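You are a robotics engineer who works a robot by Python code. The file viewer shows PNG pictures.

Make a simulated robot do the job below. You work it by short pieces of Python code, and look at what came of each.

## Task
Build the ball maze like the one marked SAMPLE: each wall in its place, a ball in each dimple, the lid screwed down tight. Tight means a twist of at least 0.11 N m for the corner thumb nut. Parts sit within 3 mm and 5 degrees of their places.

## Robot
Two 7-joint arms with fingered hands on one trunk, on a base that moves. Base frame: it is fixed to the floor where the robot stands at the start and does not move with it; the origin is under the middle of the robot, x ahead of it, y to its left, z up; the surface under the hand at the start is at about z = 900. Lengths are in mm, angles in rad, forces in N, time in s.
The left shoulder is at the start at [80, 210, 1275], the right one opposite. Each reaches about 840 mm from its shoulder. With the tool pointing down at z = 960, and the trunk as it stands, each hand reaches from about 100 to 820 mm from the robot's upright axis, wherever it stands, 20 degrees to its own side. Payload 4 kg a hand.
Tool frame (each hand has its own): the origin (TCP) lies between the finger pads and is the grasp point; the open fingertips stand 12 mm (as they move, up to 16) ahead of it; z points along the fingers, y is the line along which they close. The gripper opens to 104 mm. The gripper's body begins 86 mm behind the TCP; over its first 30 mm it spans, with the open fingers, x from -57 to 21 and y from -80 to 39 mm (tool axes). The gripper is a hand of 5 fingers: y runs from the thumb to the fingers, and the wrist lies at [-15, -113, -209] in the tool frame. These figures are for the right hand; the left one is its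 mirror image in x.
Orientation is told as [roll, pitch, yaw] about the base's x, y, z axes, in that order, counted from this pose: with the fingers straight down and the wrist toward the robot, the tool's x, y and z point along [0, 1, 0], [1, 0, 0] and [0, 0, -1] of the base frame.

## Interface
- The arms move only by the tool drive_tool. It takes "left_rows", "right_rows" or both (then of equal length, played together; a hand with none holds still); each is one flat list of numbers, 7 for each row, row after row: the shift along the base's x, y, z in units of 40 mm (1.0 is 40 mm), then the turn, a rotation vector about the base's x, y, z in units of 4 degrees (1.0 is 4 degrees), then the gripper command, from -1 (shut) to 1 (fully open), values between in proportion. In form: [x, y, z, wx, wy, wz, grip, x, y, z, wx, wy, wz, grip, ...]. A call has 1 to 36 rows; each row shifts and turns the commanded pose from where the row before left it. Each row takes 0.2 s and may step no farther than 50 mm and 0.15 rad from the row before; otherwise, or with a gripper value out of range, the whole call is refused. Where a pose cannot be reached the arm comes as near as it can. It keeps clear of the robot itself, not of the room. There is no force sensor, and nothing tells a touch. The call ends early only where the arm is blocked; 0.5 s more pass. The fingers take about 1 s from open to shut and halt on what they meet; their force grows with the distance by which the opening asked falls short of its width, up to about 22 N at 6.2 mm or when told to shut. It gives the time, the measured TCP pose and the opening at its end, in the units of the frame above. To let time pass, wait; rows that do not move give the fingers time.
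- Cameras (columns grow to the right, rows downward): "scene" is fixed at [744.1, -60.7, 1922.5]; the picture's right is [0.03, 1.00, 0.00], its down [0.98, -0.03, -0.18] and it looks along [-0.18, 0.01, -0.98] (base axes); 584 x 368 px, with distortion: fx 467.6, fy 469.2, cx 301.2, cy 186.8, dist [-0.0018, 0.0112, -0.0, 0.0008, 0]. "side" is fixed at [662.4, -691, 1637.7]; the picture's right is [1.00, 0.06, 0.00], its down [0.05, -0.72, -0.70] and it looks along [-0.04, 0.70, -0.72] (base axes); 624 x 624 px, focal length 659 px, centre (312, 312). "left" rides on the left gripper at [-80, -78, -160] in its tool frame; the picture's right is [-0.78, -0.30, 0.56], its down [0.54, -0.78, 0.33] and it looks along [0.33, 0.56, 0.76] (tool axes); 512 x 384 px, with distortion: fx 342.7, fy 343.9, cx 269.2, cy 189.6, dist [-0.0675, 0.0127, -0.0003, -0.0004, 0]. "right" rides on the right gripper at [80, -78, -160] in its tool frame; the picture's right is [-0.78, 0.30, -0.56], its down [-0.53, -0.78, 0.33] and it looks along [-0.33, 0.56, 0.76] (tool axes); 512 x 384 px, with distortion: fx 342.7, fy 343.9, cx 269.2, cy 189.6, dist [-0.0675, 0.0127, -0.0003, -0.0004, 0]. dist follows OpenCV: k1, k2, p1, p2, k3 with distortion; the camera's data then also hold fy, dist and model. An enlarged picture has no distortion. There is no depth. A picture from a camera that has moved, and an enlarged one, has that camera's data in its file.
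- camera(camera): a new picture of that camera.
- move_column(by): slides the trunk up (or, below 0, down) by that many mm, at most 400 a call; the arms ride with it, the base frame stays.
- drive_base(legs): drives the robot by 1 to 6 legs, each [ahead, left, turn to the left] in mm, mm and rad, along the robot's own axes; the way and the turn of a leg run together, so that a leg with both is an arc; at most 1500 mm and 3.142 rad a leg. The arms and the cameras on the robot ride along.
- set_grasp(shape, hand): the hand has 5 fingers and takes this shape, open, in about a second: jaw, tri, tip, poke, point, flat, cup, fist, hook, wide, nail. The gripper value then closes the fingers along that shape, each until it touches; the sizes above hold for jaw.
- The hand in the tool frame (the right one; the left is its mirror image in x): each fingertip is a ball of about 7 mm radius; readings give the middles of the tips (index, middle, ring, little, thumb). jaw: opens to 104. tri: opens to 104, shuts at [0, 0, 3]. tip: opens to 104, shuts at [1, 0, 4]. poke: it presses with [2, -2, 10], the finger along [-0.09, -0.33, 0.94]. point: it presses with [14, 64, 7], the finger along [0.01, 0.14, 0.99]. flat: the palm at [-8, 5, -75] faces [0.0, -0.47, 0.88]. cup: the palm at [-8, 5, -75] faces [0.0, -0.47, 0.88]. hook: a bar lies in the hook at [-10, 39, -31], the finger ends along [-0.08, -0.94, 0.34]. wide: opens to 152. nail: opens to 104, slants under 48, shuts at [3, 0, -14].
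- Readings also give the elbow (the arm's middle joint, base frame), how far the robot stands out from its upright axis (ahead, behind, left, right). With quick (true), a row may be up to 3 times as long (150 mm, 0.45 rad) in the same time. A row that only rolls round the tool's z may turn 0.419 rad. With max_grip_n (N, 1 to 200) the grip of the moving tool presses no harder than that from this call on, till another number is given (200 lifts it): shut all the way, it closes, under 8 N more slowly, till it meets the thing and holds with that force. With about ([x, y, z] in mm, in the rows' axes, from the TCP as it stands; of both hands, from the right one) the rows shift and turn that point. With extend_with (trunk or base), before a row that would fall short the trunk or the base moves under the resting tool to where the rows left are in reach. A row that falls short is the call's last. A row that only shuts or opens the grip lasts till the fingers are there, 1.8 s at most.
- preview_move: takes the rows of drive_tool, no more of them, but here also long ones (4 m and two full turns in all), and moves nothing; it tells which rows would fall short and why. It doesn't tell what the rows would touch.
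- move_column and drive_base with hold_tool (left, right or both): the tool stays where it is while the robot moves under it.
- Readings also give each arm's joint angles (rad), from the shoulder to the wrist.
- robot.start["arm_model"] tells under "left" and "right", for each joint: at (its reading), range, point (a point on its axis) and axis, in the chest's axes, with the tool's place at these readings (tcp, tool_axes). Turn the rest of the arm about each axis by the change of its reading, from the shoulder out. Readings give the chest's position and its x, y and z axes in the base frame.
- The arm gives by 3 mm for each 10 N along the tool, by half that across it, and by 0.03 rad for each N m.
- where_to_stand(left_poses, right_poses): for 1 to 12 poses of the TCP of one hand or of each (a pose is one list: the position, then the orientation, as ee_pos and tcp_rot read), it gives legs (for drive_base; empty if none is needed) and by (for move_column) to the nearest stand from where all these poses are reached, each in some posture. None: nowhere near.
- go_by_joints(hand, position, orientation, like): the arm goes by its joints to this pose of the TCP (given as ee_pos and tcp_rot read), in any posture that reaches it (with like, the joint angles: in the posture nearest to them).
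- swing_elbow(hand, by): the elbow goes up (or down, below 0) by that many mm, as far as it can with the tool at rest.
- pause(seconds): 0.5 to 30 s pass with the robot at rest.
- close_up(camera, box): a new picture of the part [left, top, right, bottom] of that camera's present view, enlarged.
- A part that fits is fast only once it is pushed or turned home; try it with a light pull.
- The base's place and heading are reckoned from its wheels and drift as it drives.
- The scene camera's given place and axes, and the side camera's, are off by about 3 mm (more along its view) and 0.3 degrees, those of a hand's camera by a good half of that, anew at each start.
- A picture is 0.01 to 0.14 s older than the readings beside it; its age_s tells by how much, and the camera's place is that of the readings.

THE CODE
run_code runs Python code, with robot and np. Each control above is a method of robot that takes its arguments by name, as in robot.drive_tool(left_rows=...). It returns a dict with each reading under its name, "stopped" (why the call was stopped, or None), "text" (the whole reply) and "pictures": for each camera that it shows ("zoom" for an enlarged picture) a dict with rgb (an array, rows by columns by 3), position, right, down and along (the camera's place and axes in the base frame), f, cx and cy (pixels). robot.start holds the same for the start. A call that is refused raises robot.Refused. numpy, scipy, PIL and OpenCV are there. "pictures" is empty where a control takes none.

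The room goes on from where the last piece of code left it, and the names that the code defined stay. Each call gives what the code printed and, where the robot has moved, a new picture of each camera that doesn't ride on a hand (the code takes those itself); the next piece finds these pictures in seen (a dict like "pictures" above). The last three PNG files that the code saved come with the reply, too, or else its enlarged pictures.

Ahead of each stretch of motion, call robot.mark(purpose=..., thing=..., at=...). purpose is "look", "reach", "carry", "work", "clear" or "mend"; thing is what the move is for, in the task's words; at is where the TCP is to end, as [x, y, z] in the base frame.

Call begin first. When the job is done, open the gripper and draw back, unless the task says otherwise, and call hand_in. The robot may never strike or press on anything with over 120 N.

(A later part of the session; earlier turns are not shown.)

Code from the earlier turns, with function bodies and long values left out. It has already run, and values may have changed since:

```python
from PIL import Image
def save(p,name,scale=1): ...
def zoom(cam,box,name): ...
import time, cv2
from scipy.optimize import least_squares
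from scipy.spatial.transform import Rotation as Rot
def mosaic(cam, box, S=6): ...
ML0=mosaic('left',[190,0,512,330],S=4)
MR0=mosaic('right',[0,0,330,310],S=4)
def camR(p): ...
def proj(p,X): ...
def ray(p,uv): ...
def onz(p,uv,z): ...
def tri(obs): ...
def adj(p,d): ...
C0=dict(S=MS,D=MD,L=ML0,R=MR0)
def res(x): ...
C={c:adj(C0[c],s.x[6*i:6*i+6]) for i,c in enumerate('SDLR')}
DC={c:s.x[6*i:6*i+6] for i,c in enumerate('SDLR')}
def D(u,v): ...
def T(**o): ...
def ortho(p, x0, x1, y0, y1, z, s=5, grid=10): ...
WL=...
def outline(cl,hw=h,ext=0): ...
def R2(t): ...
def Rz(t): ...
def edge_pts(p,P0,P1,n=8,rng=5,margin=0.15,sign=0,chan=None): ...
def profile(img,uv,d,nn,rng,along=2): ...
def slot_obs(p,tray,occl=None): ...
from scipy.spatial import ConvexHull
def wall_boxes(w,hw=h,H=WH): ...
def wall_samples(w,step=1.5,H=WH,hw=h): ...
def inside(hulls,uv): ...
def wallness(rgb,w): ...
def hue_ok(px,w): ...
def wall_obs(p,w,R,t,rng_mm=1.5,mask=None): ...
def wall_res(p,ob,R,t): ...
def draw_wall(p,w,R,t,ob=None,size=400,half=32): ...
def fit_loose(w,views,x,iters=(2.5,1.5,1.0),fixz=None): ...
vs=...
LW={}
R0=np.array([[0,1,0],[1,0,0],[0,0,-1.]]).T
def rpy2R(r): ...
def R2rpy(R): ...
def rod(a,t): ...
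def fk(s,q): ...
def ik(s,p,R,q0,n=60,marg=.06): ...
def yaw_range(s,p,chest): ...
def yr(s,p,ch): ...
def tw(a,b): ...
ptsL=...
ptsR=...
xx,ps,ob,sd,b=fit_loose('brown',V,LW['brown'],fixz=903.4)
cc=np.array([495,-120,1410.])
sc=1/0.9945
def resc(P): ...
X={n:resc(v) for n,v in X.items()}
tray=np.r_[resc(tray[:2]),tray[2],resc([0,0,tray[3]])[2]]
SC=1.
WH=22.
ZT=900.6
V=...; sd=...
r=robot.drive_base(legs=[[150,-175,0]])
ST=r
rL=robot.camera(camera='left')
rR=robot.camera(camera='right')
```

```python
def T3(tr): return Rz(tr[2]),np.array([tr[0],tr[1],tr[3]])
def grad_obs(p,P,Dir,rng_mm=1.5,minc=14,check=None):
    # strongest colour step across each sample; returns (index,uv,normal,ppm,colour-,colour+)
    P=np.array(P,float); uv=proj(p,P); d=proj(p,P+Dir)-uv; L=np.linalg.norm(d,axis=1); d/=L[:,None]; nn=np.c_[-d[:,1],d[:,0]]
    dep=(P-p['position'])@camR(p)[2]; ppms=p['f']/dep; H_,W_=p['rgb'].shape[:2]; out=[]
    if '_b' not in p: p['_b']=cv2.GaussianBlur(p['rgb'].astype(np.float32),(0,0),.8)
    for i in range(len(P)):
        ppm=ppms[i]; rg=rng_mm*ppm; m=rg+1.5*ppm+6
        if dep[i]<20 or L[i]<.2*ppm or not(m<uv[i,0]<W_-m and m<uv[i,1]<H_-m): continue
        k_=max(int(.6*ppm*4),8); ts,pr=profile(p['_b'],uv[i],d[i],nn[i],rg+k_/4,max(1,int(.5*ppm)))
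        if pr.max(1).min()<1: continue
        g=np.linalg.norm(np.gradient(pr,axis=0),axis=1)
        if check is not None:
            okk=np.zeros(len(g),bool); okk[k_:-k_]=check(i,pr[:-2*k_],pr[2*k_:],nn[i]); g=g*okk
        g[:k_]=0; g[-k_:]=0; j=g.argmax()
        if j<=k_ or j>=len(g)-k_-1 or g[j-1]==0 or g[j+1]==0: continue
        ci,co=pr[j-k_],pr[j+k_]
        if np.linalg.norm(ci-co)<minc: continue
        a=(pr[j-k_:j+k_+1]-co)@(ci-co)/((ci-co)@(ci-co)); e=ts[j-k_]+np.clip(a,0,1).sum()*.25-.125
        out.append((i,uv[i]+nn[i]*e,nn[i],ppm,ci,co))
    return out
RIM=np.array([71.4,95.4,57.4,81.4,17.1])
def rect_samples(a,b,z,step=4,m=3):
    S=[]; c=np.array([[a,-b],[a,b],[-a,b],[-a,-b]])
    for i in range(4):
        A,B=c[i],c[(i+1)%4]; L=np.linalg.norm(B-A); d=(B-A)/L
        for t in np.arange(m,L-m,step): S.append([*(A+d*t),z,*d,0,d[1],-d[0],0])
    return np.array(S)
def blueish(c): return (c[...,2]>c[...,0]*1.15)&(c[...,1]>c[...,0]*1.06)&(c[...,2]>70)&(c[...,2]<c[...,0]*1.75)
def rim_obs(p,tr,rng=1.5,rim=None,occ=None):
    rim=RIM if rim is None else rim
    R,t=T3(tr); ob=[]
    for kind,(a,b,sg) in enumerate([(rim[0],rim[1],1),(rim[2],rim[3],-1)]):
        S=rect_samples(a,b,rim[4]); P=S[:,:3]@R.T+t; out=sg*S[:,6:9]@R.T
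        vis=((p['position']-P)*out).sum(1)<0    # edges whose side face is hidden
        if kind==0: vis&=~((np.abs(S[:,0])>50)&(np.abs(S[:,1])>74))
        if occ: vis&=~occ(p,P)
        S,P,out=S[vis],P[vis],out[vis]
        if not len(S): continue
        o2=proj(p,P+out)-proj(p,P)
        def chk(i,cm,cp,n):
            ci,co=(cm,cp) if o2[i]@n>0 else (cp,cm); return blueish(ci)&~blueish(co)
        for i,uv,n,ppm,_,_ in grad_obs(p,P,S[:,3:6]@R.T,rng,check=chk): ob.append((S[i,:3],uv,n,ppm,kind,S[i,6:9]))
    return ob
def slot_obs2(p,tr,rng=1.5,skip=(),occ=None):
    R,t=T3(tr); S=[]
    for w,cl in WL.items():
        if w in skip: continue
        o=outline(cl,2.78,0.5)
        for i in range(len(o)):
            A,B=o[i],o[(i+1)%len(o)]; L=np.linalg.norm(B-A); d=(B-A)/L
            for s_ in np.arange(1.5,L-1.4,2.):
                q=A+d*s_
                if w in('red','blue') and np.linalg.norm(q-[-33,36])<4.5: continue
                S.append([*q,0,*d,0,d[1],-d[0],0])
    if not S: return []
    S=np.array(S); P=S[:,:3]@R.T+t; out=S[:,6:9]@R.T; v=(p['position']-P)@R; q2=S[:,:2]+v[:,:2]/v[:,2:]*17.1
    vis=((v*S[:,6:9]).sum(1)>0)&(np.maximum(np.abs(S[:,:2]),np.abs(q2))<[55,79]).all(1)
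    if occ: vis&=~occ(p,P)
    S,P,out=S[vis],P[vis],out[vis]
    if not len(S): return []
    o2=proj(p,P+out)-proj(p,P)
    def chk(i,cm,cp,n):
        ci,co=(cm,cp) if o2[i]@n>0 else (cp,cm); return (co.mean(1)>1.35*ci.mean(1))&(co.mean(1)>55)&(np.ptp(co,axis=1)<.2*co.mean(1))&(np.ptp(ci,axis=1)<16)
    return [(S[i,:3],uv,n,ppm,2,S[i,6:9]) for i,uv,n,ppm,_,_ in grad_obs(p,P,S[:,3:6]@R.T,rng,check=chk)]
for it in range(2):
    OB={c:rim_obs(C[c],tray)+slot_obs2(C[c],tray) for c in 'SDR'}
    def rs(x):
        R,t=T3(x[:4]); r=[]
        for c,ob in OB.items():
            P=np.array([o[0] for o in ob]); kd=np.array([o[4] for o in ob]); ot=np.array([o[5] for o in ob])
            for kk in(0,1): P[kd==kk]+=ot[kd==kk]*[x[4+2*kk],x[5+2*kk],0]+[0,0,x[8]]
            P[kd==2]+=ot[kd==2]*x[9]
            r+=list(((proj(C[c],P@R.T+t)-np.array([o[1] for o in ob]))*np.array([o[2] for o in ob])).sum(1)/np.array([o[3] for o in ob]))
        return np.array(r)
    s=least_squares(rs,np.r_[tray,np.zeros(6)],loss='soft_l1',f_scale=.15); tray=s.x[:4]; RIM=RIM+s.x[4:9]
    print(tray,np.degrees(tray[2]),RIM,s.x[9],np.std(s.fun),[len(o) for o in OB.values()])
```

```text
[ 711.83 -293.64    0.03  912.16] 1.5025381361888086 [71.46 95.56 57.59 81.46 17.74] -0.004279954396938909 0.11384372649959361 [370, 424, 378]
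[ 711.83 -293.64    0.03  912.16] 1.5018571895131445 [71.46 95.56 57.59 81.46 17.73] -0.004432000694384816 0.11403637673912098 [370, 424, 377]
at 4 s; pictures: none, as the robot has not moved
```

```python
def loose_pose(w):
    x=LW[w]; R=Rz(x[2]); return R,np.array([x[0],x[1],ZT])-R@np.r_[WL[w][1],0]
LOOSE=set(WL); PLACED={}
def occ_walls(p,P):
    o=np.zeros(len(P),bool); uv=proj(p,P)
    for w,(R,t) in list(PLACED.items())+list(HELDOCC.items()):
        hs=[ConvexHull(proj(p,b@R.T+t)).equations for b in wall_boxes(w,hw=3.2)]; o|=inside(hs,uv)
    return o
HELDOCC={}
def world_obs(p,rng=1.5,walls=None,use_tray=True):
    ob=[]
    if use_tray:
        R,t=T3(tray)
        ob+=[(R@o[0]+t,o[1],o[2],o[3],'tray') for o in rim_obs(p,tray,rng,occ=occ_walls)+slot_obs2(p,tray,rng,skip=PLACED,occ=occ_walls)]
    for w in (LOOSE if walls is None else walls):
        R,t=loose_pose(w); c=R@np.r_[WL[w][1],10]+t
        if (c-p['position'])@camR(p)[2]<60: continue
        u=proj(p,c)[0]
        if not(-50<u[0]<p['rgb'].shape[1]+50 and -50<u[1]<p['rgb'].shape[0]+50): continue
        o=wall_obs(p,w,R,t,rng)
        if len(o)>15: ob+=[(R@q[0]+t,q[1],q[2],q[3],w) for q in o]
    return pack(ob)
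def pack(ob): return dict(P=np.array([o[0] for o in ob]).reshape(-1,3),uv=np.array([o[1] for o in ob]).reshape(-1,2),n=np.array([o[2] for o in ob]).reshape(-1,2),ppm=np.array([o[3] for o in ob]),tag=[o[4] for o in ob])
def ores(p,o): return ((proj(p,o['P'])-o['uv'])*o['n']).sum(1)/o['ppm'] if len(o['P']) else np.zeros(0)
G0c=np.array([680,-200,920.])
CAL=dict(G=np.zeros(6),drive=np.zeros(3),left=np.zeros(6),right=np.zeros(6))
def GT(cal,epoch=1):
    R=Rot.from_rotvec(cal['G'][3:]).as_matrix(); t=cal['G'][:3].copy()
    if epoch: R=Rz(cal['drive'][2])@R; t=t+[cal['drive'][0],cal['drive'][1],0]
    return R,G0c+t-R@G0c
def B2W(P,cal=None): R,t=GT(cal or CAL); return np.array(P)@R.T+t
def W2B(P,cal=None): R,t=GT(cal or CAL); return (np.array(P)-t)@R
def view_cam(v,cal=None,d=None):
    cal=cal or CAL; p=v['p']; M=camR(p); he=cal[v['side']]
    pos=np.array(p['position'])+he[:3]@M; M=Rot.from_rotvec(he[3:]).as_matrix()@M
    R,t=GT(cal,v['epoch']); pos=R@pos+t; M=M@R.T
    if d is not None:
        c=v['pivot']; Rd=Rot.from_rotvec(d[3:]).as_matrix(); pos=Rd@(pos-c)+c+d[:3]; M=M@Rd.T
    q=dict(p); q['position']=pos; q['right'],q['down'],q['along']=M; return q
VIEWS=[]
def mkview(side,p,st,epoch=1):
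    p['_b']=cv2.GaussianBlur(p['rgb'].astype(np.float32),(0,0),.8)
    return dict(side=side,p=p,epoch=epoch,pivot=np.array(st[side+'_ee_pos'],float),rot=np.array(st[side+'_tcp_rot'],float),d=np.zeros(6),obs=None)
def locate(v,rngs=(4,2,1.2),sig=(4,.01),**kw):
    d=v['d'].copy()
    for rg in rngs:
        o=world_obs(view_cam(v,d=d),rg,**kw)
        s=least_squares(lambda d:np.r_[ores(view_cam(v,d=d),o)/.3,d[:3]/sig[0],d[3:]/sig[1]],d,loss='cauchy' if rg<3 else 'soft_l1',x_scale=[1,1,1,.003,.003,.003]); d=s.x
    v['d']=d; v['obs']=o; e=ores(view_cam(v,d=d),o); keep=np.abs(e)<.6
    v['obs']={k_:(np.array(x)[keep]) for k_,x in o.items()}
    from collections import Counter
    print(v['side'],'d',d[:3],np.degrees(d[3:]),'sd %.2f'%e[keep].std(),dict(Counter(map(str,v['obs']['tag']))),'out',(~keep).sum())
def calibrate(verbose=True):
    n=len(VIEWS); sc_=np.array([1,1,1,.003,.003,.003])
    def unp(x): return dict(G=x[:6]*sc_,drive=x[6:9]*[1,1,.003],left=x[9:15]*sc_,right=x[15:21]*sc_)
    # each view is reduced to its own best pose and information matrix
    red=[]
    for v in VIEWS:
        q=view_cam(v,d=v['d']); o=v['obs']; J=[]
        def pert(e):
            Rd=Rot.from_rotvec(e[3:]*.003).as_matrix(); qq=dict(q); qq['position']=q['position']+e[:3]; qq['right'],qq['down'],qq['along']=camR(q)@Rd.T; return qq
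        r0=ores(q,o); J=np.array([(ores(pert(np.eye(6)[i]*.01),o)-r0)/.01 for i in range(6)]).T
        w_=1/(.2*np.sqrt(max(len(r0),12)/12)); Q,Rr=np.linalg.qr(J*w_); red.append((q['position'],camR(q),Rr,Q.T@r0*w_))
    def rs(x):
        cal=unp(x); r=[cal['G'][:3]/1.5,cal['G'][3:]/.002,cal['drive']/[15,15,.03]]
        for s_ in('left','right'): r+=[cal[s_][:3]/1.7,cal[s_][3:]/.003]
        for i,v in enumerate(VIEWS):
            d=x[21+6*i:27+6*i]*sc_; r+=[d[:3]/.3,d[3:]/.0012]
            q=view_cam(v,cal,d); pos,M,Rr,b=red[i]
            e=np.r_[q['position']-pos,Rot.from_matrix(camR(q).T@M).as_rotvec()/.003]; r.append(Rr@e+b)
        for f_ in EXTRA: r.append(f_(cal))
        return np.concatenate(r)
    x0=np.r_[CAL['G']/sc_,CAL['drive']/[1,1,.003],CAL['left']/sc_,CAL['right']/sc_,np.zeros(6*n)]
    s=least_squares(rs,x0); CAL.update(unp(s.x)); sd=np.sqrt(np.diag(np.linalg.inv(s.jac.T@s.jac)))
    for i,v in enumerate(VIEWS): v['d']=s.x[21+6*i:27+6*i]*sc_
    if verbose:
        for k_ in('G','left','right'): print(k_,CAL[k_][:3],np.degrees(CAL[k_][3:]))
        print('drive',CAL['drive'][:2],np.degrees(CAL['drive'][2]),'sd',sd[:3],sd[6:8],sd[9:12],sd[15:18],'chi %.1f'%(2*s.cost))
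        print('view d',[np.round(v['d'][:3],1).tolist() for v in VIEWS[-6:]])
EXTRA=[]
for s_,p in(('left',ML0),('right',MR0)):
    v=mkview(s_,p,robot.start,0); locate(v,rngs=(5,3,1.5,1.2)); VIEWS.append(v)
calibrate()
vL=mkview('left',mosaic('left',[260,0,512,290],S=3),ST); vR=mkview('right',mosaic('right',[0,30,200,310],S=3),ST)
def overlay(v,name,q=None):
    q=q or view_cam(v,d=v['d']); im=q['rgb'].copy(); R,t=T3(tray)
    def pl(P,col):
        if ((P-q['position'])@camR(q)[2]).min()>30: cv2.polylines(im,[np.round(proj(q,P)*16).astype(np.int32)],True,col,1,cv2.LINE_AA,4)
    for w in WL:
        o=outline(WL[w],2.75,.5); pl(np.c_[o,np.zeros(len(o))]@R.T+t,(0,255,255))
        if w in LOOSE:
            o=outline(WL[w]); Rw,tw_=loose_pose(w); pl(np.c_[o,np.full(len(o),WH)]@Rw.T+tw_,(255,255,255))
    for a,b in(RIM[:2],RIM[2:4]): pl(np.array([[a,b,RIM[4]],[a,-b,RIM[4]],[-a,-b,RIM[4]],[-a,b,RIM[4]]])@R.T+t,(255,255,0))
    if v['obs'] is not None:
        for u in v['obs']['uv']: cv2.circle(im,tuple(np.round(u*16).astype(int)),20,(255,0,255),-1,cv2.LINE_AA,4)
    if name: Image.fromarray(im).save(name)
    return im
overlay(vL,'o1.png'); overlay(vR,'o2.png');
```

```text
left d [-1.42  1.81 -1.93] [ 0.01 -0.15 -0.08] sd 0.19 {'pink': 126, 'green': 93, 'purple': 82, 'yellow': 87, 'red': 71, 'blue': 102, 'teal': 81} out 17
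right d [ 2.43 -0.55 -1.73] [0.08 0.01 0.07] sd 0.14 {'tray': 379, 'orange': 105, 'pink': 113, 'black': 28, 'red': 87, 'teal': 134} out 24
G [ 0.32  0.32 -0.97] [ 0.01 -0.03  0.02]
left [-0.16  1.94 -0.01] [-0.04  0.03 -0.04]
right [ 0.75 -0.83  1.82] [-0.04  0.03  0.01]
drive [-0. -0.] -1.4100758436790406e-15 sd [1.01 1.03 0.99] [15. 15.] [1.12 1.14 1.05] [1.1  1.11 1.01] chi 4.8
view d [[-0.0, 0.0, -0.0], [0.1, -0.0, -0.0]]
at 4 s; pictures: o1.png, o2.png
```

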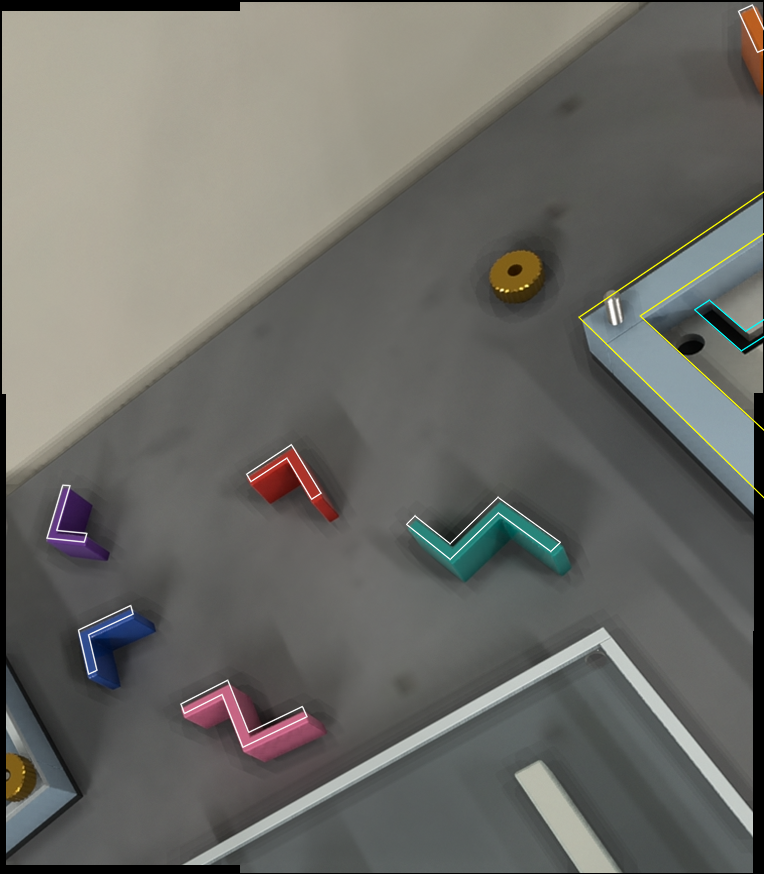

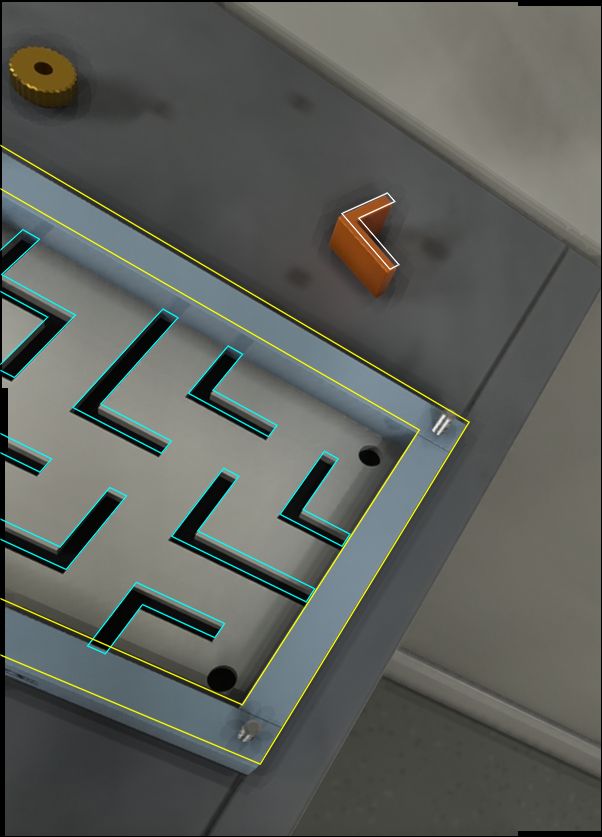

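```python
for v in(vL,vR): locate(v,rngs=(4,2.5,1.5,1.2)); VIEWS.append(v)
calibrate()
CMD={s_:dict(p=np.array(ST[s_+'_ee_pos'],float),R=rpy2R(ST[s_+'_tcp_rot']),g=1.) for s_ in('left','right')}
def gcmd(wd): return float(np.clip(wd/52.-1,-1,1))
def Ry_(yaw_deg,pitch=0,roll=0): return rpy2R(np.radians([roll,pitch,yaw_deg]))
def seg_rows(p0,R0_,g0,way,step=40.,astep=.13):
    # way: list of (pos,R,grip[,rows]); straight pieces
    rows=[]; p,R,g=np.array(p0,float),R0_,g0
    for w_ in way:
        p1,R1,g1=np.array(w_[0],float),w_[1],w_[2]; rv=Rot.from_matrix(R1@R.T).as_rotvec()
        n=w_[3] if len(w_)>3 else max(1,int(np.ceil(max(np.linalg.norm(p1-p)/step,np.linalg.norm(rv)/astep))))
        for i in range(n): rows.append([*((p1-p)/n/40),*(np.degrees(rv)/n/4),g+(g1-g)*(i+1)/n])
        p,R,g=p1,R1,g1
    return rows,p,R,g
def curve(p0,R0_,g0,via,p1,R1,g1,step=40.,astep=.135,rv=None,rot=(0.,1.),grip=(0.,1.),nmin=2):
    # smooth Bezier through control points; turning and gripping on the way, easing at the end
    cp=np.array([p0,*via,p1],float); n=len(cp)-1; from math import comb
    u=np.linspace(0,1,400); B=sum(comb(n,i)*(u**i*(1-u)**(n-i))[:,None]*cp[i] for i in range(n+1))
    sL=np.r_[0,np.cumsum(np.linalg.norm(np.diff(B,axis=0),axis=1))]; f=sL/max(sL[-1],1e-9) if sL[-1]>1e-6 else u
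    rv=Rot.from_matrix(R1@R0_.T).as_rotvec() if rv is None else np.array(rv)
    fr=np.clip((f-rot[0])/(rot[1]-rot[0]),0,1); fg=np.clip((f-grip[0])/(grip[1]-grip[0]),0,1)
    st=step*np.clip(.45+np.minimum(sL,sL[-1]-sL)/70,0,1)[1:]
    cost=np.r_[0,np.cumsum(np.maximum(np.diff(sL)/st,np.diff(fr)*np.linalg.norm(rv)/astep)+1e-9)]
    N=max(nmin,int(np.ceil(cost[-1]))); way=[]
    for c in np.linspace(0,cost[-1],N+1)[1:]:
        way.append((np.array([np.interp(c,cost,B[:,j]) for j in range(3)]),Rot.from_rotvec(rv*np.interp(c,cost,fr)).as_matrix()@R0_,g0+(g1-g0)*np.interp(c,cost,fg),1))
    return way
def flat(rows): return [float(x) for r_ in rows for x in r_]
def state(s_,st=None):
    st=st or ST; return np.array(st[s_+'_ee_pos'],float),rpy2R(st[s_+'_tcp_rot'])
def brief(s_):
    p,R=state(s_); c=CMD[s_]
    print(s_,'t',ST['time'],'pos',p,'rot',np.degrees(ST[s_+'_tcp_rot']),'err',p-c['p'],np.degrees(Rot.from_matrix(R@c['R'].T).as_rotvec()),'w',ST[s_+'_grip_width'],'tips',ST[s_+'_fingertips'][0],ST[s_+'_fingertips'][4],'elbow',ST[s_+'_elbow'],'q',np.round(ST[s_+'_joint angles'],2),'chest',ST['chest position'],'STOPPED' if ST['stopped'] else '',ST['stopped'] or '')
def run(preview=False,**kw):
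    global ST
    ways={s_:kw.pop(s_) for s_ in('left','right') if s_ in kw}; rows={}; end={}
    for s_,way in ways.items():
        c=CMD[s_]; rows[s_],*end[s_]=seg_rows(c['p'],c['R'],c['g'],way)
    n=max(len(x) for x in rows.values())
    for s_ in rows: rows[s_]+=[[0]*6+[end[s_][2]]]*(n-len(rows[s_]))
    if preview:
        print(n,'rows:',robot.preview_move(**{s_+'_rows':flat(x[:36]) for s_,x in rows.items()})['text']); return
    for i in range(0,n,36):
        ST=robot.drive_tool(**{s_+'_rows':flat(x[i:i+36]) for s_,x in rows.items()},**kw)
        if ST['stopped']: print(ST['text']); break
    for s_ in rows: CMD[s_]=dict(p=end[s_][0],R=end[s_][1],g=end[s_][2]); brief(s_)
# grasp plan: hand, point on the wall (tray axes), hand yaw in tray axes
GP=dict(orange=('right',(36,-25),0),black=('right',(27,12),90),teal=('right',(36,48),0),pink=('right',(-23.5,-12),90),red=('right',(-47,60),90),
        blue=('left',(-12,23),0),purple=('left',(12,-70.5),0),brown=('left',(-12,-51),0),yellow=('left',(-12,71),0),green=('left',(-47,-36),-90))
GZ=WH-0.5   # TCP above the wall's foot
def tool_in_wall(w): return Rz(np.radians(GP[w][2]))@R0,np.r_[GP[w][1],GZ]
def pick_pose(w):
    R,t=loose_pose(w); Rt,tt=tool_in_wall(w); Rg,_=GT(CAL); return W2B(R@tt+t),Rg.T@R@Rt
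for w in GP:
    p,R=pick_pose(w); print(w,GP[w][0],p,np.degrees(R2rpy(R)))
p,R=pick_pose('orange'); c=CMD['right']
way=curve(c['p'],c['R'],c['g'],[p+[-20,-20,120]],p+[0,0,22],R,gcmd(22),rot=(0,.8),grip=(0,.8))
run(right=way,preview=True)
```

```text
left d [ 2.02  0.12 -1.04] [-0.1  -0.06 -0.02] sd 0.15 {'tray': 31, 'orange': 19, 'pink': 130, 'purple': 90, 'red': 75, 'blue': 94, 'teal': 102} out 13
right d [ 1.34 -0.35  0.66] [ 0.07 -0.01 -0.01] sd 0.08 {'tray': 260, 'orange': 92} out 0
G [ 0.3   0.4  -1.01] [ 0.01 -0.03  0.02]
left [-0.16  2.16  0.43] [-0.07  0.   -0.01]
right [ 1.04 -0.77  1.55] [-0.05  0.06 -0.  ]
drive [ 1.81 -0.28] -0.043125617161098806 sd [1.01 1.02 0.97] [0.48 0.47] [1.06 1.08 1.01] [1.05 1.08 0.99] chi 8.9
view d [[-0.1, 0.1, 0.2], [0.1, -0.1, -0.1], [0.1, -0.0, -0.2], [-0.1, 0.0, 0.1]]
orange right [ 834.64 -317.44  923.05] [ -0.02   0.02 -19.69]
black right [ 510.08 -186.19  923.18] [-0.    0.03  7.55]
teal right [ 730.59 -123.86  923.07] [-0.    0.03 14.97]
pink right [701.83 -21.23 923.07] [-0.01  0.02 -3.96]
red right [805.96 -70.83 923.03] [-0.01  0.02 -0.73]
blue left [783.98  25.9  923.03] [-0.01  0.02 -8.61]
purple left [836.34  26.95 923.01] [ -0.02   0.01 -40.83]
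brown left [488.92 262.78 923.13] [ 0.01  0.02 39.57]
yellow left [563.2  250.87 923.1 ] [ 0.02  0.02 60.53]
green left [597.76 198.57 923.09] [ 0.03  0.   97.6 ]
9 rows: every row is in reach
right fingertips at the last pose, as now bent (base frame): [[888.0, -336.0, 945.0], [826.0, -324.0, 994.0], [818.0, -338.0, 1002.0], [813.0, -349.0, 1008.0], [777.0, -297.0, 945.0]]
at 4 s; pictures: scene, side
```

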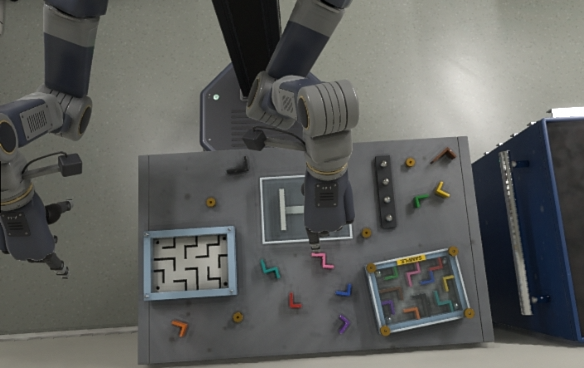

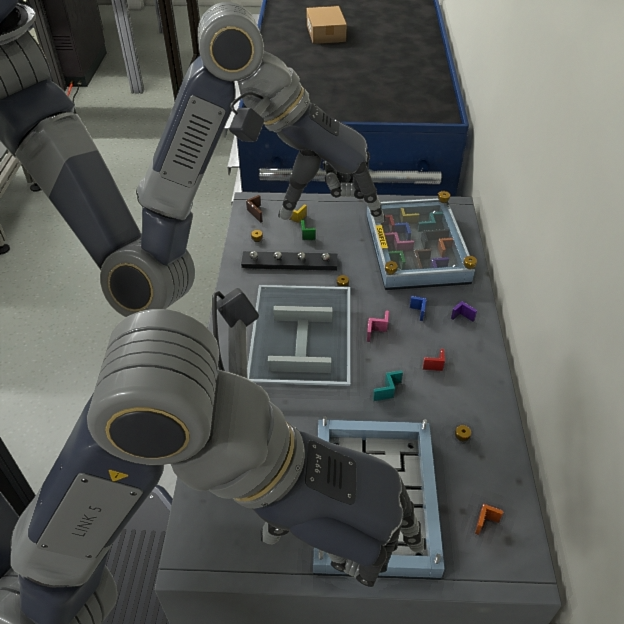

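```python
robot.mark(purpose='reach',thing='orange wall',at=p.round(1).tolist())
run(right=way)
print(ST['text'])
save(robot.camera(camera='right')['pictures']['right'],'R.png',2)
zoom('side',[430,430,550,550],'o1'); zoom('right',[200,150,360,310],'o2');
```

```text
right t 6.4 pos [ 833.9 -317.8  946.3] rot [ -0.11  -0.17 -19.37] err [-0.74 -0.36  1.25] [-0.16 -0.15  0.32] w 19.6 tips [1.6, 18.0, 5.6] [-0.1, -18.6, 3.5] elbow [450.8, -403.0, 1075.9] q [ 0.06  0.9  -0.51  0.97 -0.02 -1.29  0.72] chest [152.4, -171.3, 1274.7]  
time: 6.4
left_ee_pos: [642.1, -30.0, 1134.3]
left_tcp_rot: [0.002, 0.001, -0.001]
left_grip_width: 103.9
left_shape: tip
left_fingertips: [[0.3, 58.3, 2.5], [8.9, -3.4, -47.1], [25.0, -7.1, -54.9], [37.2, -7.7, -62.3], [0.4, -60.3, 1.4]]
left_joint angles: [-0.592, 0.915, 0.503, 1.93, -0.524, -2.012, -0.281]
left_elbow: [411.6, -99.8, 1078.7]
right_ee_pos: [833.9, -317.8, 946.3]
right_tcp_rot: [-0.002, -0.003, -0.338]
right_grip_width: 19.6
right_shape: tip
right_fingertips: [[1.6, 18.0, 5.6], [-8.5, -3.1, -47.4], [-26.3, -7.1, -55.1], [-36.8, -7.8, -62.6], [-0.1, -18.6, 3.5]]
right_joint angles: [0.056, 0.899, -0.513, 0.972, -0.021, -1.286, 0.724]
right_elbow: [450.8, -403.0, 1075.9]
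right joints allow a turn about the tool's z of: [0.873, -1.571]
trunk travel left (down, up): [-650.0, 190.0]
robot x, y, heading: [148.5, -170.7, 0.0]
stands out: [731.0, 270.0, 299.0, 300.0]
chest position: [152.4, -171.3, 1274.7]
chest axes: [[1.0, -0.0009, -0.0031], [0.0009, 1.0, 0.0003], [0.0031, -0.0003, 1.0]]
o1 (624, 624, 3) {'position': array([ 662.4, -691. , 1637.7]), 'right': array([1.  , 0.06, 0.  ]), 'down': array([ 0.05, -0.72, -0.7 ]), 'along': array([-0.04,  0.7 , -0.72]), 'f': 3425.6, 'cx': -613.6, 'cy': -613.6, 'age_s': 0.083}
o2 (384, 512, 3) {'position': array([ 787.8, -214.5, 1104.5]), 'right': array([ 0.02, -0.83,  0.56]), 'down': array([-0.91, -0.25, -0.33]), 'along': array([ 0.42, -0.5 , -0.76]), 'f': 815.7, 'cx': 229.7, 'cy': 94.4, 'age_s': 0.027}
at 6 s; pictures: scene, side, R.png, o1.png, o2.png
```

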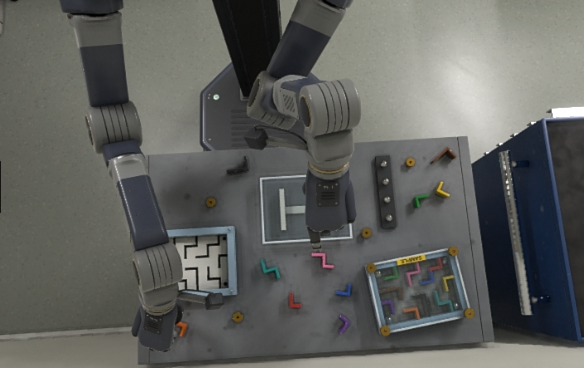

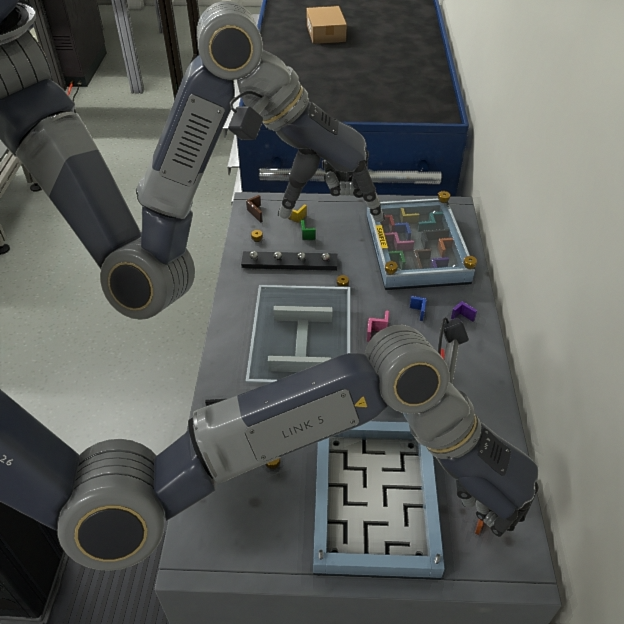

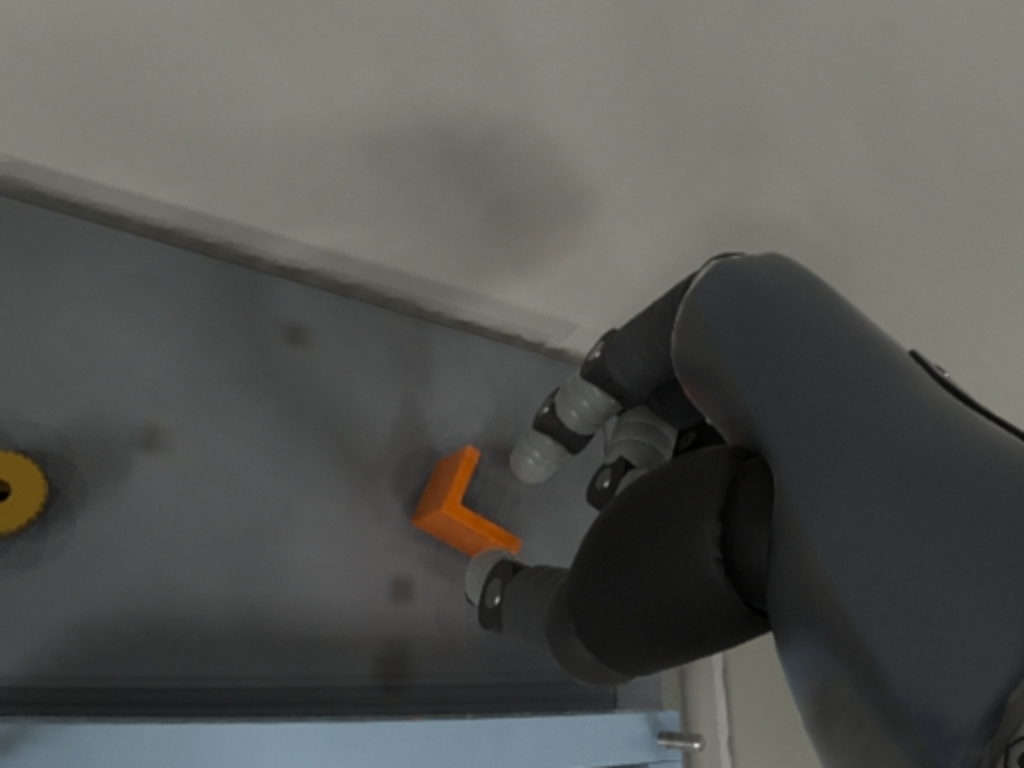

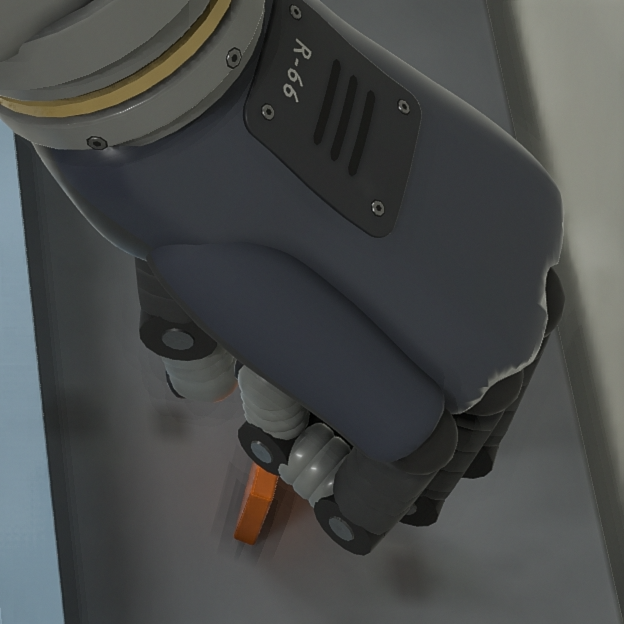

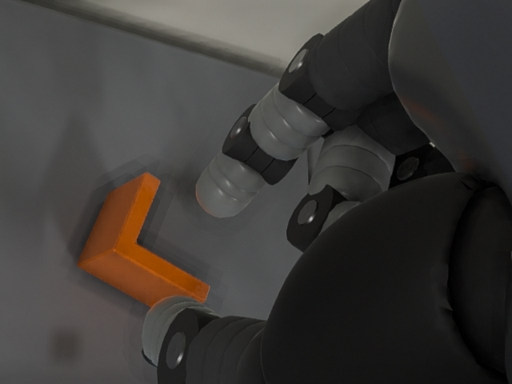

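```python
def handview(s_,box=None,S=3):
    box=box or ([0,100,350,384] if s_=='right' else [185,100,512,384])
    return mkview(s_,mosaic(s_,box,S=S),ST)
def toolW(v,cal=None,d=None):
    # tool pose in the measured frame, as this view sees it
    R,t=GT(cal or CAL); p=R@v['pivot']+t; Rt=R@rpy2R(v['rot']); d=v['d'] if d is None else d
    Rd=Rot.from_rotvec(d[3:]).as_matrix(); return Rd@Rt,Rd@(p-v['pivot'])+v['pivot']+d[:3]
def draw_tips(v,im,tips):
    q=view_cam(v,d=v['d']); R,t=toolW(v)
    for tp in tips:
        P=R@np.array(tp)+t; u=proj(q,P)[0]; cv2.circle(im,tuple(np.round(u*16).astype(int)),int(16*7*q['f']/((P-q['position'])@camR(q)[2])),(0,255,0),1,cv2.LINE_AA,4)
    return im
v=handview('right'); locate(v,rngs=(3,2,1.2),sig=(1.5,.003)); VIEWS.append(v); calibrate()
tp=ST['right_fingertips']; im=draw_tips(v,overlay(v,None),[tp[0],tp[4]]); Image.fromarray(im).save('o1.png')
R,t=toolW(v); Rw,tw_=loose_pose('orange'); print('TCP in wall',Rw.T@(t-tw_),np.degrees(R2rpy(Rw.T@R)))
```

```text
right d [ 0.42 -0.44 -0.37] [ 0.03  0.12 -0.06] sd 0.11 {'orange': 80} out 1
G [ 0.22  0.18 -0.97] [ 0.   -0.03 -0.  ]
left [-0.26  2.24  0.48] [-0.06  0.01 -0.  ]
right [ 1.05 -1.02  1.61] [-0.05  0.08  0.01]
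drive [ 1.9  -0.29] -0.048438468106762424 sd [0.89 0.91 0.96] [0.43 0.46] [1.04 1.   1.  ] [0.96 0.95 0.92] chi 10.5
view d [[-0.1, 0.1, 0.2], [0.1, -0.1, -0.1], [0.1, -0.0, -0.2], [-0.1, 0.0, 0.1], [0.0, -0.0, -0.0]]
TCP in wall [ 35.53 -25.89  44.79] [-0.1  -0.19  0.3 ]
at 6 s; pictures: o1.png
```

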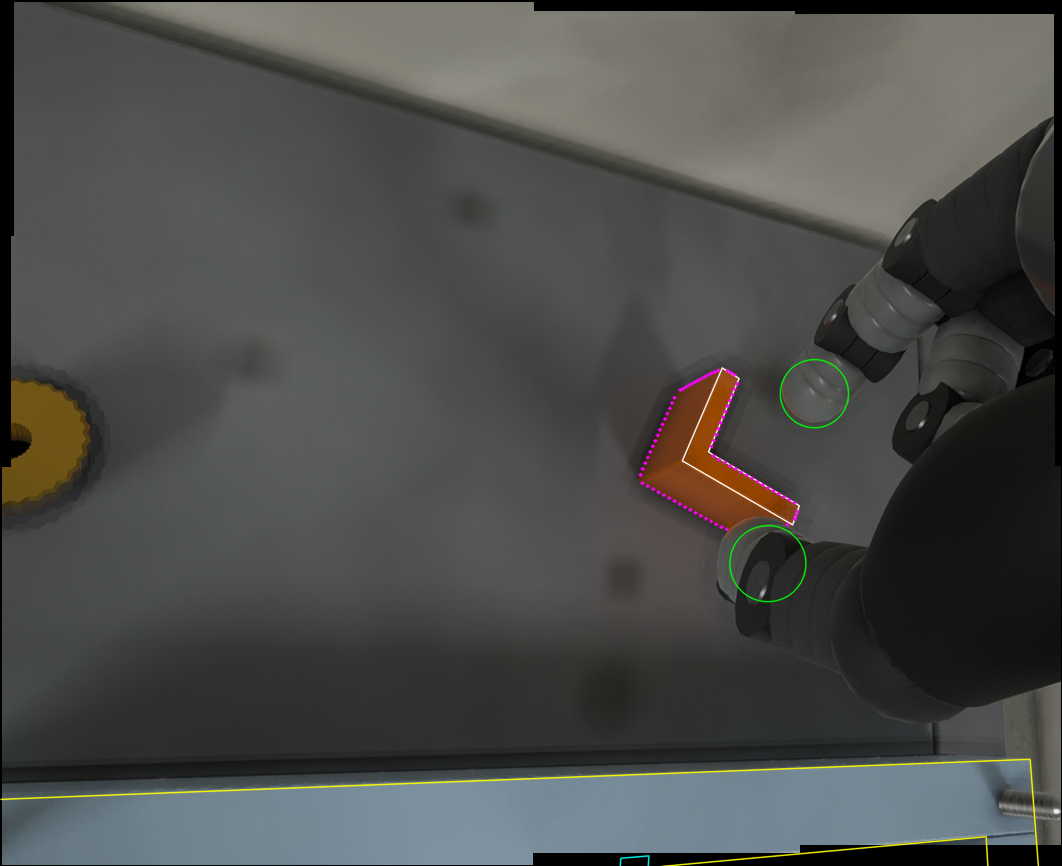

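```python
GZ=22.
def sync(s_):
    # count further moves from the measured pose
    p,R=state(s_); CMD[s_]['p']=p; CMD[s_]['R']=R
sync('right')
p,R=pick_pose('orange')
robot.mark(purpose='reach',thing='orange wall',at=p.round(1).tolist())
run(right=[(p+[0,0,8],R,gcmd(20),1),(p,R,gcmd(16),1),(p,R,-1,1)],max_grip_n=9)
v=handview('right',[150,150,350,384],4); tp=ST['right_fingertips']
im=draw_tips(v,overlay(v,None),[tp[0],tp[4]]); Image.fromarray(im).save('o1.png')
```

```text
right t 9.3 pos [ 835.1 -315.9  925.3] rot [  0.23   0.52 -20.  ] err [0.42 1.26 1.79] [ 0.39  0.38 -0.33] w 3.0 tips [1.2, 6.8, 3.3] [0.6, -7.3, 3.0] elbow [450.2, -405.9, 1067.4] q [ 0.06  0.89 -0.54  0.93 -0.01 -1.24  0.76] chest [152.9, -172.2, 1274.2]
at 9 s; pictures: scene, side, o1.png
```

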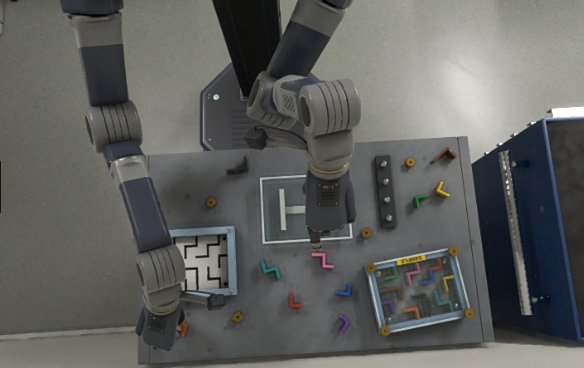

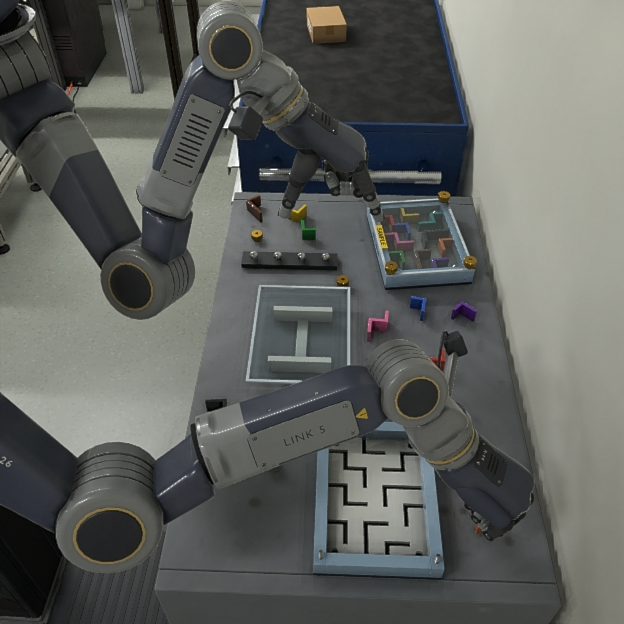

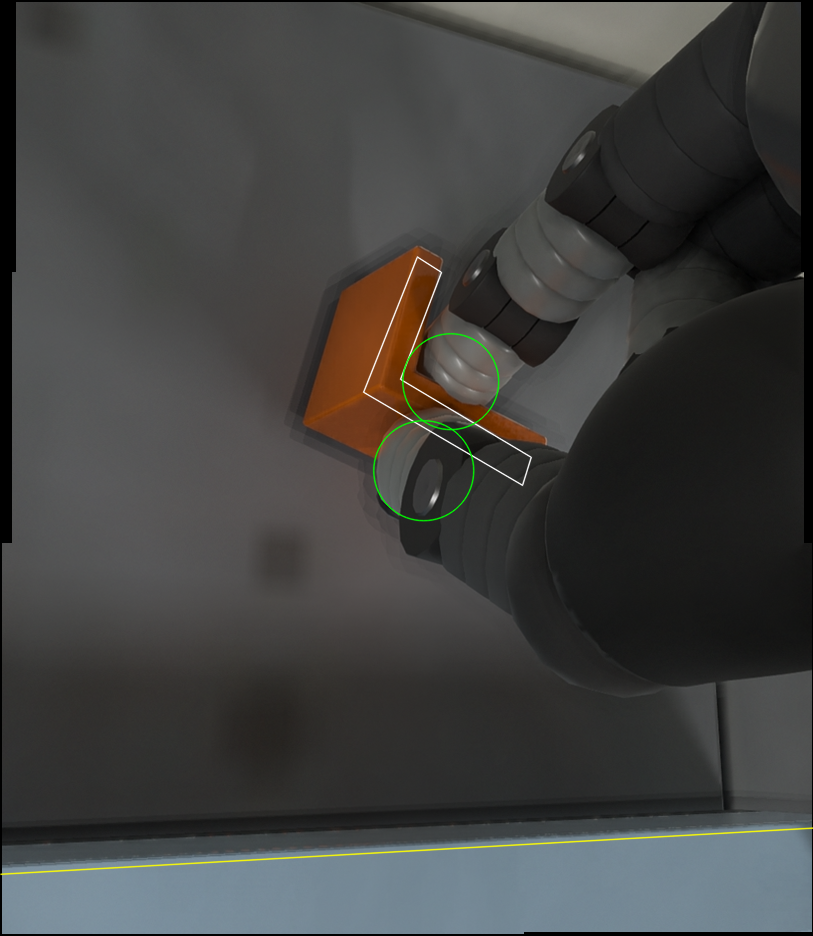

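```python
def fit_wall6(views,w,R,t,rngs=(2.5,1.5,1.,.8),sig=(3,.1),verbose=True,masks=None,prior=None):
    c=R@np.r_[GP[w][1],WH-4]+t; x=np.zeros(6)
    def pose(x): Rd=Rot.from_rotvec(x[3:6]).as_matrix(); return Rd@R,Rd@(t-c)+c+x[:3]
    for rg in rngs:
        ob=[wall_obs(p,w,*pose(x),rg) for p in views]
        def rs(x):
            r=[wall_res(p,o,*pose(x))/.3 for p,o in zip(views,ob)]+[x[:3]/sig[0],x[3:]/sig[1]]
            if prior: r.append(prior(*pose(x)))
            return np.concatenate(r)
        s=least_squares(rs,x,loss='soft_l1' if rg>1.2 else 'cauchy',x_scale=[1,1,1,.03,.03,.03]); x=s.x
    sd=np.sqrt(np.diag(np.linalg.inv(s.jac.T@s.jac)))
    if verbose: print(w,'moved',x[:3],np.degrees(x[3:]),'sd',sd[:3],np.degrees(sd[3:]),'n',[len(o) for o in ob],'rms %.2f'%np.std(np.concatenate([wall_res(p,o,*pose(x)) for p,o in zip(views,ob)])))
    return pose(x),ob
def fixview(cam,P,half=45):
    base=robot.start['pictures'][cam]; u=proj(base,P)[0]; r_=max(half*base['f']/np.linalg.norm(P-base['position']),52 if cam=='side' else 31)
    W_,H_=(624,624) if cam=='side' else (584,368); u=np.clip(u,r_,[W_-r_,H_-r_])
    p=robot.close_up(camera=cam,box=[int(u[0]-r_),int(u[1]-r_),int(u[0]+r_),int(u[1]+r_)])['pictures']['zoom']
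    return adj(p,DC['S' if cam=='scene' else 'D'])
q=view_cam(v); Rw,tw_=loose_pose('orange'); V=[q,fixview('side',Rw@[36,-20,10]+tw_),fixview('scene',Rw@[36,-20,10]+tw_)]
ps,ob=fit_wall6(V,'orange',Rw,tw_)
Image.fromarray(np.hstack([draw_wall(p_,'orange',*ps,o,size=600) for p_,o in zip(V,ob)])).save('o1.png')
R,t=toolW(v); print('TCP in wall',ps[0].T@(t-ps[1]),np.degrees(R2rpy(ps[0].T@R)))
```

```text
orange moved [0.3  0.23 5.04] [1.85 2.16 5.71] sd [0.09 0.13 0.27] [0.37 0.37 0.33] n [68, 7, 52] rms 0.28
TCP in wall [ 35.84 -23.95  18.73] [-0.62 -2.22 -6.02]
at 9 s; pictures: o1.png
```

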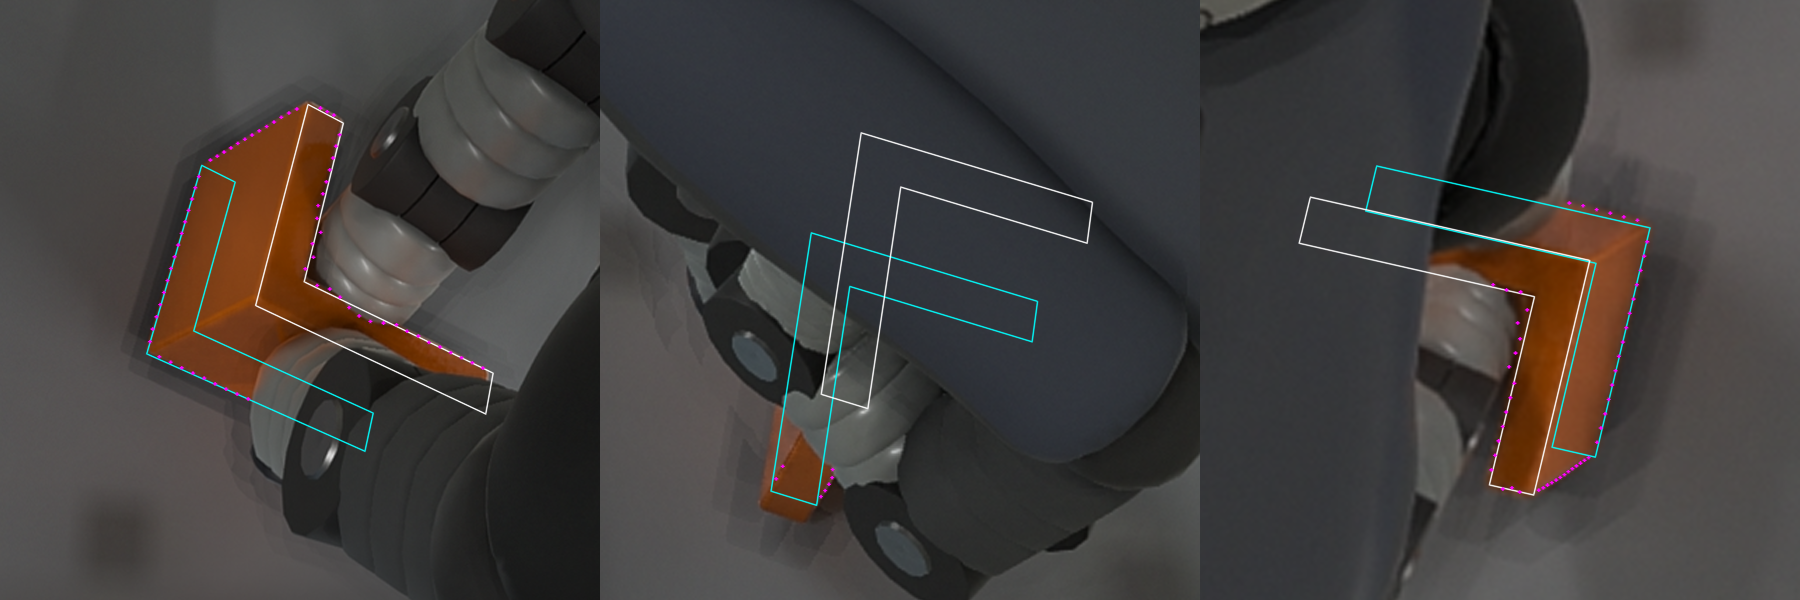

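```python
for dz in(0,2):
    ps,ob=fit_wall6(V,'orange',Rz(.06)@Rw,Rw@[36,-25,0]+tw_+[0,0,dz]-Rz(.06)@Rw@[36,-25,0],rngs=(3,3,2,2,1.5,1.))
    R,t=toolW(v); print('TCP in wall',ps[0].T@(t-ps[1]),np.degrees(R2rpy(ps[0].T@R)))
Image.fromarray(np.hstack([draw_wall(p_,'orange',*ps,o,size=600) for p_,o in zip(V,ob)])).save('o1.png')
ps1,ob1=fit_wall6(V[:1],'orange',*ps)
ps1,ob1=fit_wall6(V[1:],'orange',*ps)
print(V[0]['position'],v['p']['position'],ST['right_ee_pos'])
```

```text
orange moved [0.28 0.23 5.06] [1.81 2.25 2.26] sd [0.09 0.13 0.28] [0.37 0.38 0.33] n [68, 9, 53] rms 0.31
TCP in wall [ 35.85 -23.96  18.71] [-0.63 -2.26 -6.01]
orange moved [0.28 0.23 3.05] [1.81 2.25 2.26] sd [0.09 0.13 0.28] [0.37 0.38 0.33] n [68, 9, 53] rms 0.31
TCP in wall [ 35.85 -23.96  18.71] [-0.63 -2.26 -6.01]
orange moved [0.13 0.35 0.2 ] [-0.49  0.38 -0.85] sd [0.34 0.55 0.99] [0.54 0.54 0.54] n [67] rms 0.18
orange moved [ 0.08 -0.62 -3.17] [ 0.55  1.38 -1.01] sd [0.11 0.1  0.3 ] [0.4  0.47 0.34] n [15, 53] rms 0.27
[ 794.44 -216.64 1084.46] [ 790.8 -215.  1085.7] [835.1, -315.9, 925.3]
at 9 s; pictures: o1.png
```

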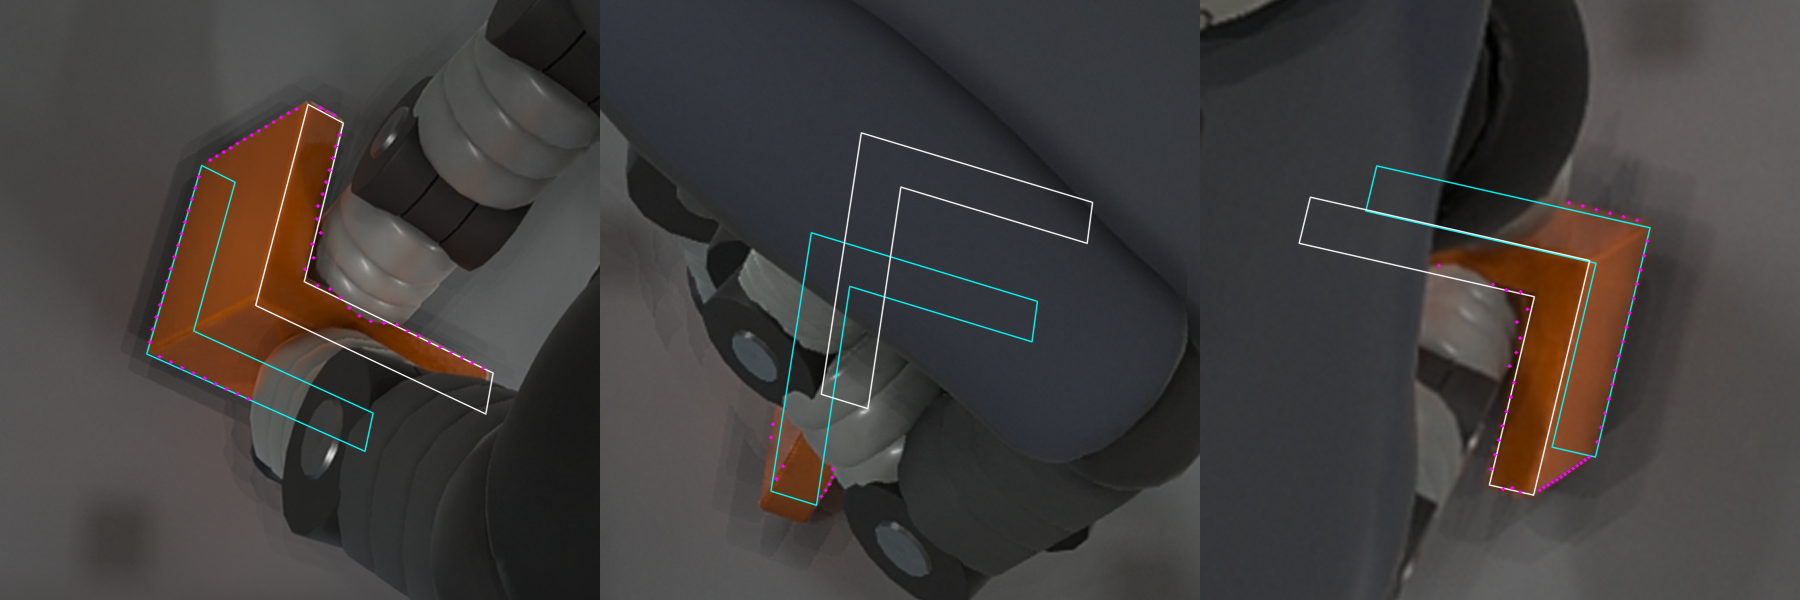

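```python
v2=handview('right',[0,150,400,384],3); q=view_cam(v2); im=overlay(v2,None)
def circ(im,q,c,r_,col=(0,255,0),R=np.eye(3)):
    a=np.linspace(0,2*np.pi,60); P=np.c_[r_*np.cos(a),r_*np.sin(a),0*a]@R.T+c
    cv2.polylines(im,[np.round(proj(q,P)*16).astype(np.int32)],True,col,1,cv2.LINE_AA,4)
Rt,tt=T3(tray)
def extras(im,q):
    for z in(17.7,34.5): circ(im,q,Rt@[63.5,-87.5,z]+tt,2.5)
    circ(im,q,X['nB'],10); circ(im,q,X['nB'],2.8)
    P=np.array([[71.5,95,-11.6],[71.5,-95,-11.6]])@Rt.T+tt; u=proj(q,P).astype(int); cv2.line(im,tuple(u[0]),tuple(u[1]),(255,0,0),1)
    for sp in([816.34,-300.09,903.24],): circ(im,q,np.r_[resc(sp[:2]),ZT],3)
extras(im,q); Image.fromarray(im).save('o1.png')
v1=VIEWS[-1]; im=overlay(v1,None); extras(im,view_cam(v1,d=v1['d'])); Image.fromarray(im).save('o2.png')
Image.fromarray(np.hstack([cv2.resize(V[1]['rgb'],(800,800),interpolation=cv2.INTER_CUBIC),cv2.resize(V[2]['rgb'][:,106:478],(800,800),interpolation=cv2.INTER_CUBIC)])).save('o3.png')
```

```text
at 9 s; pictures: o1.png, o2.png, o3.png
```

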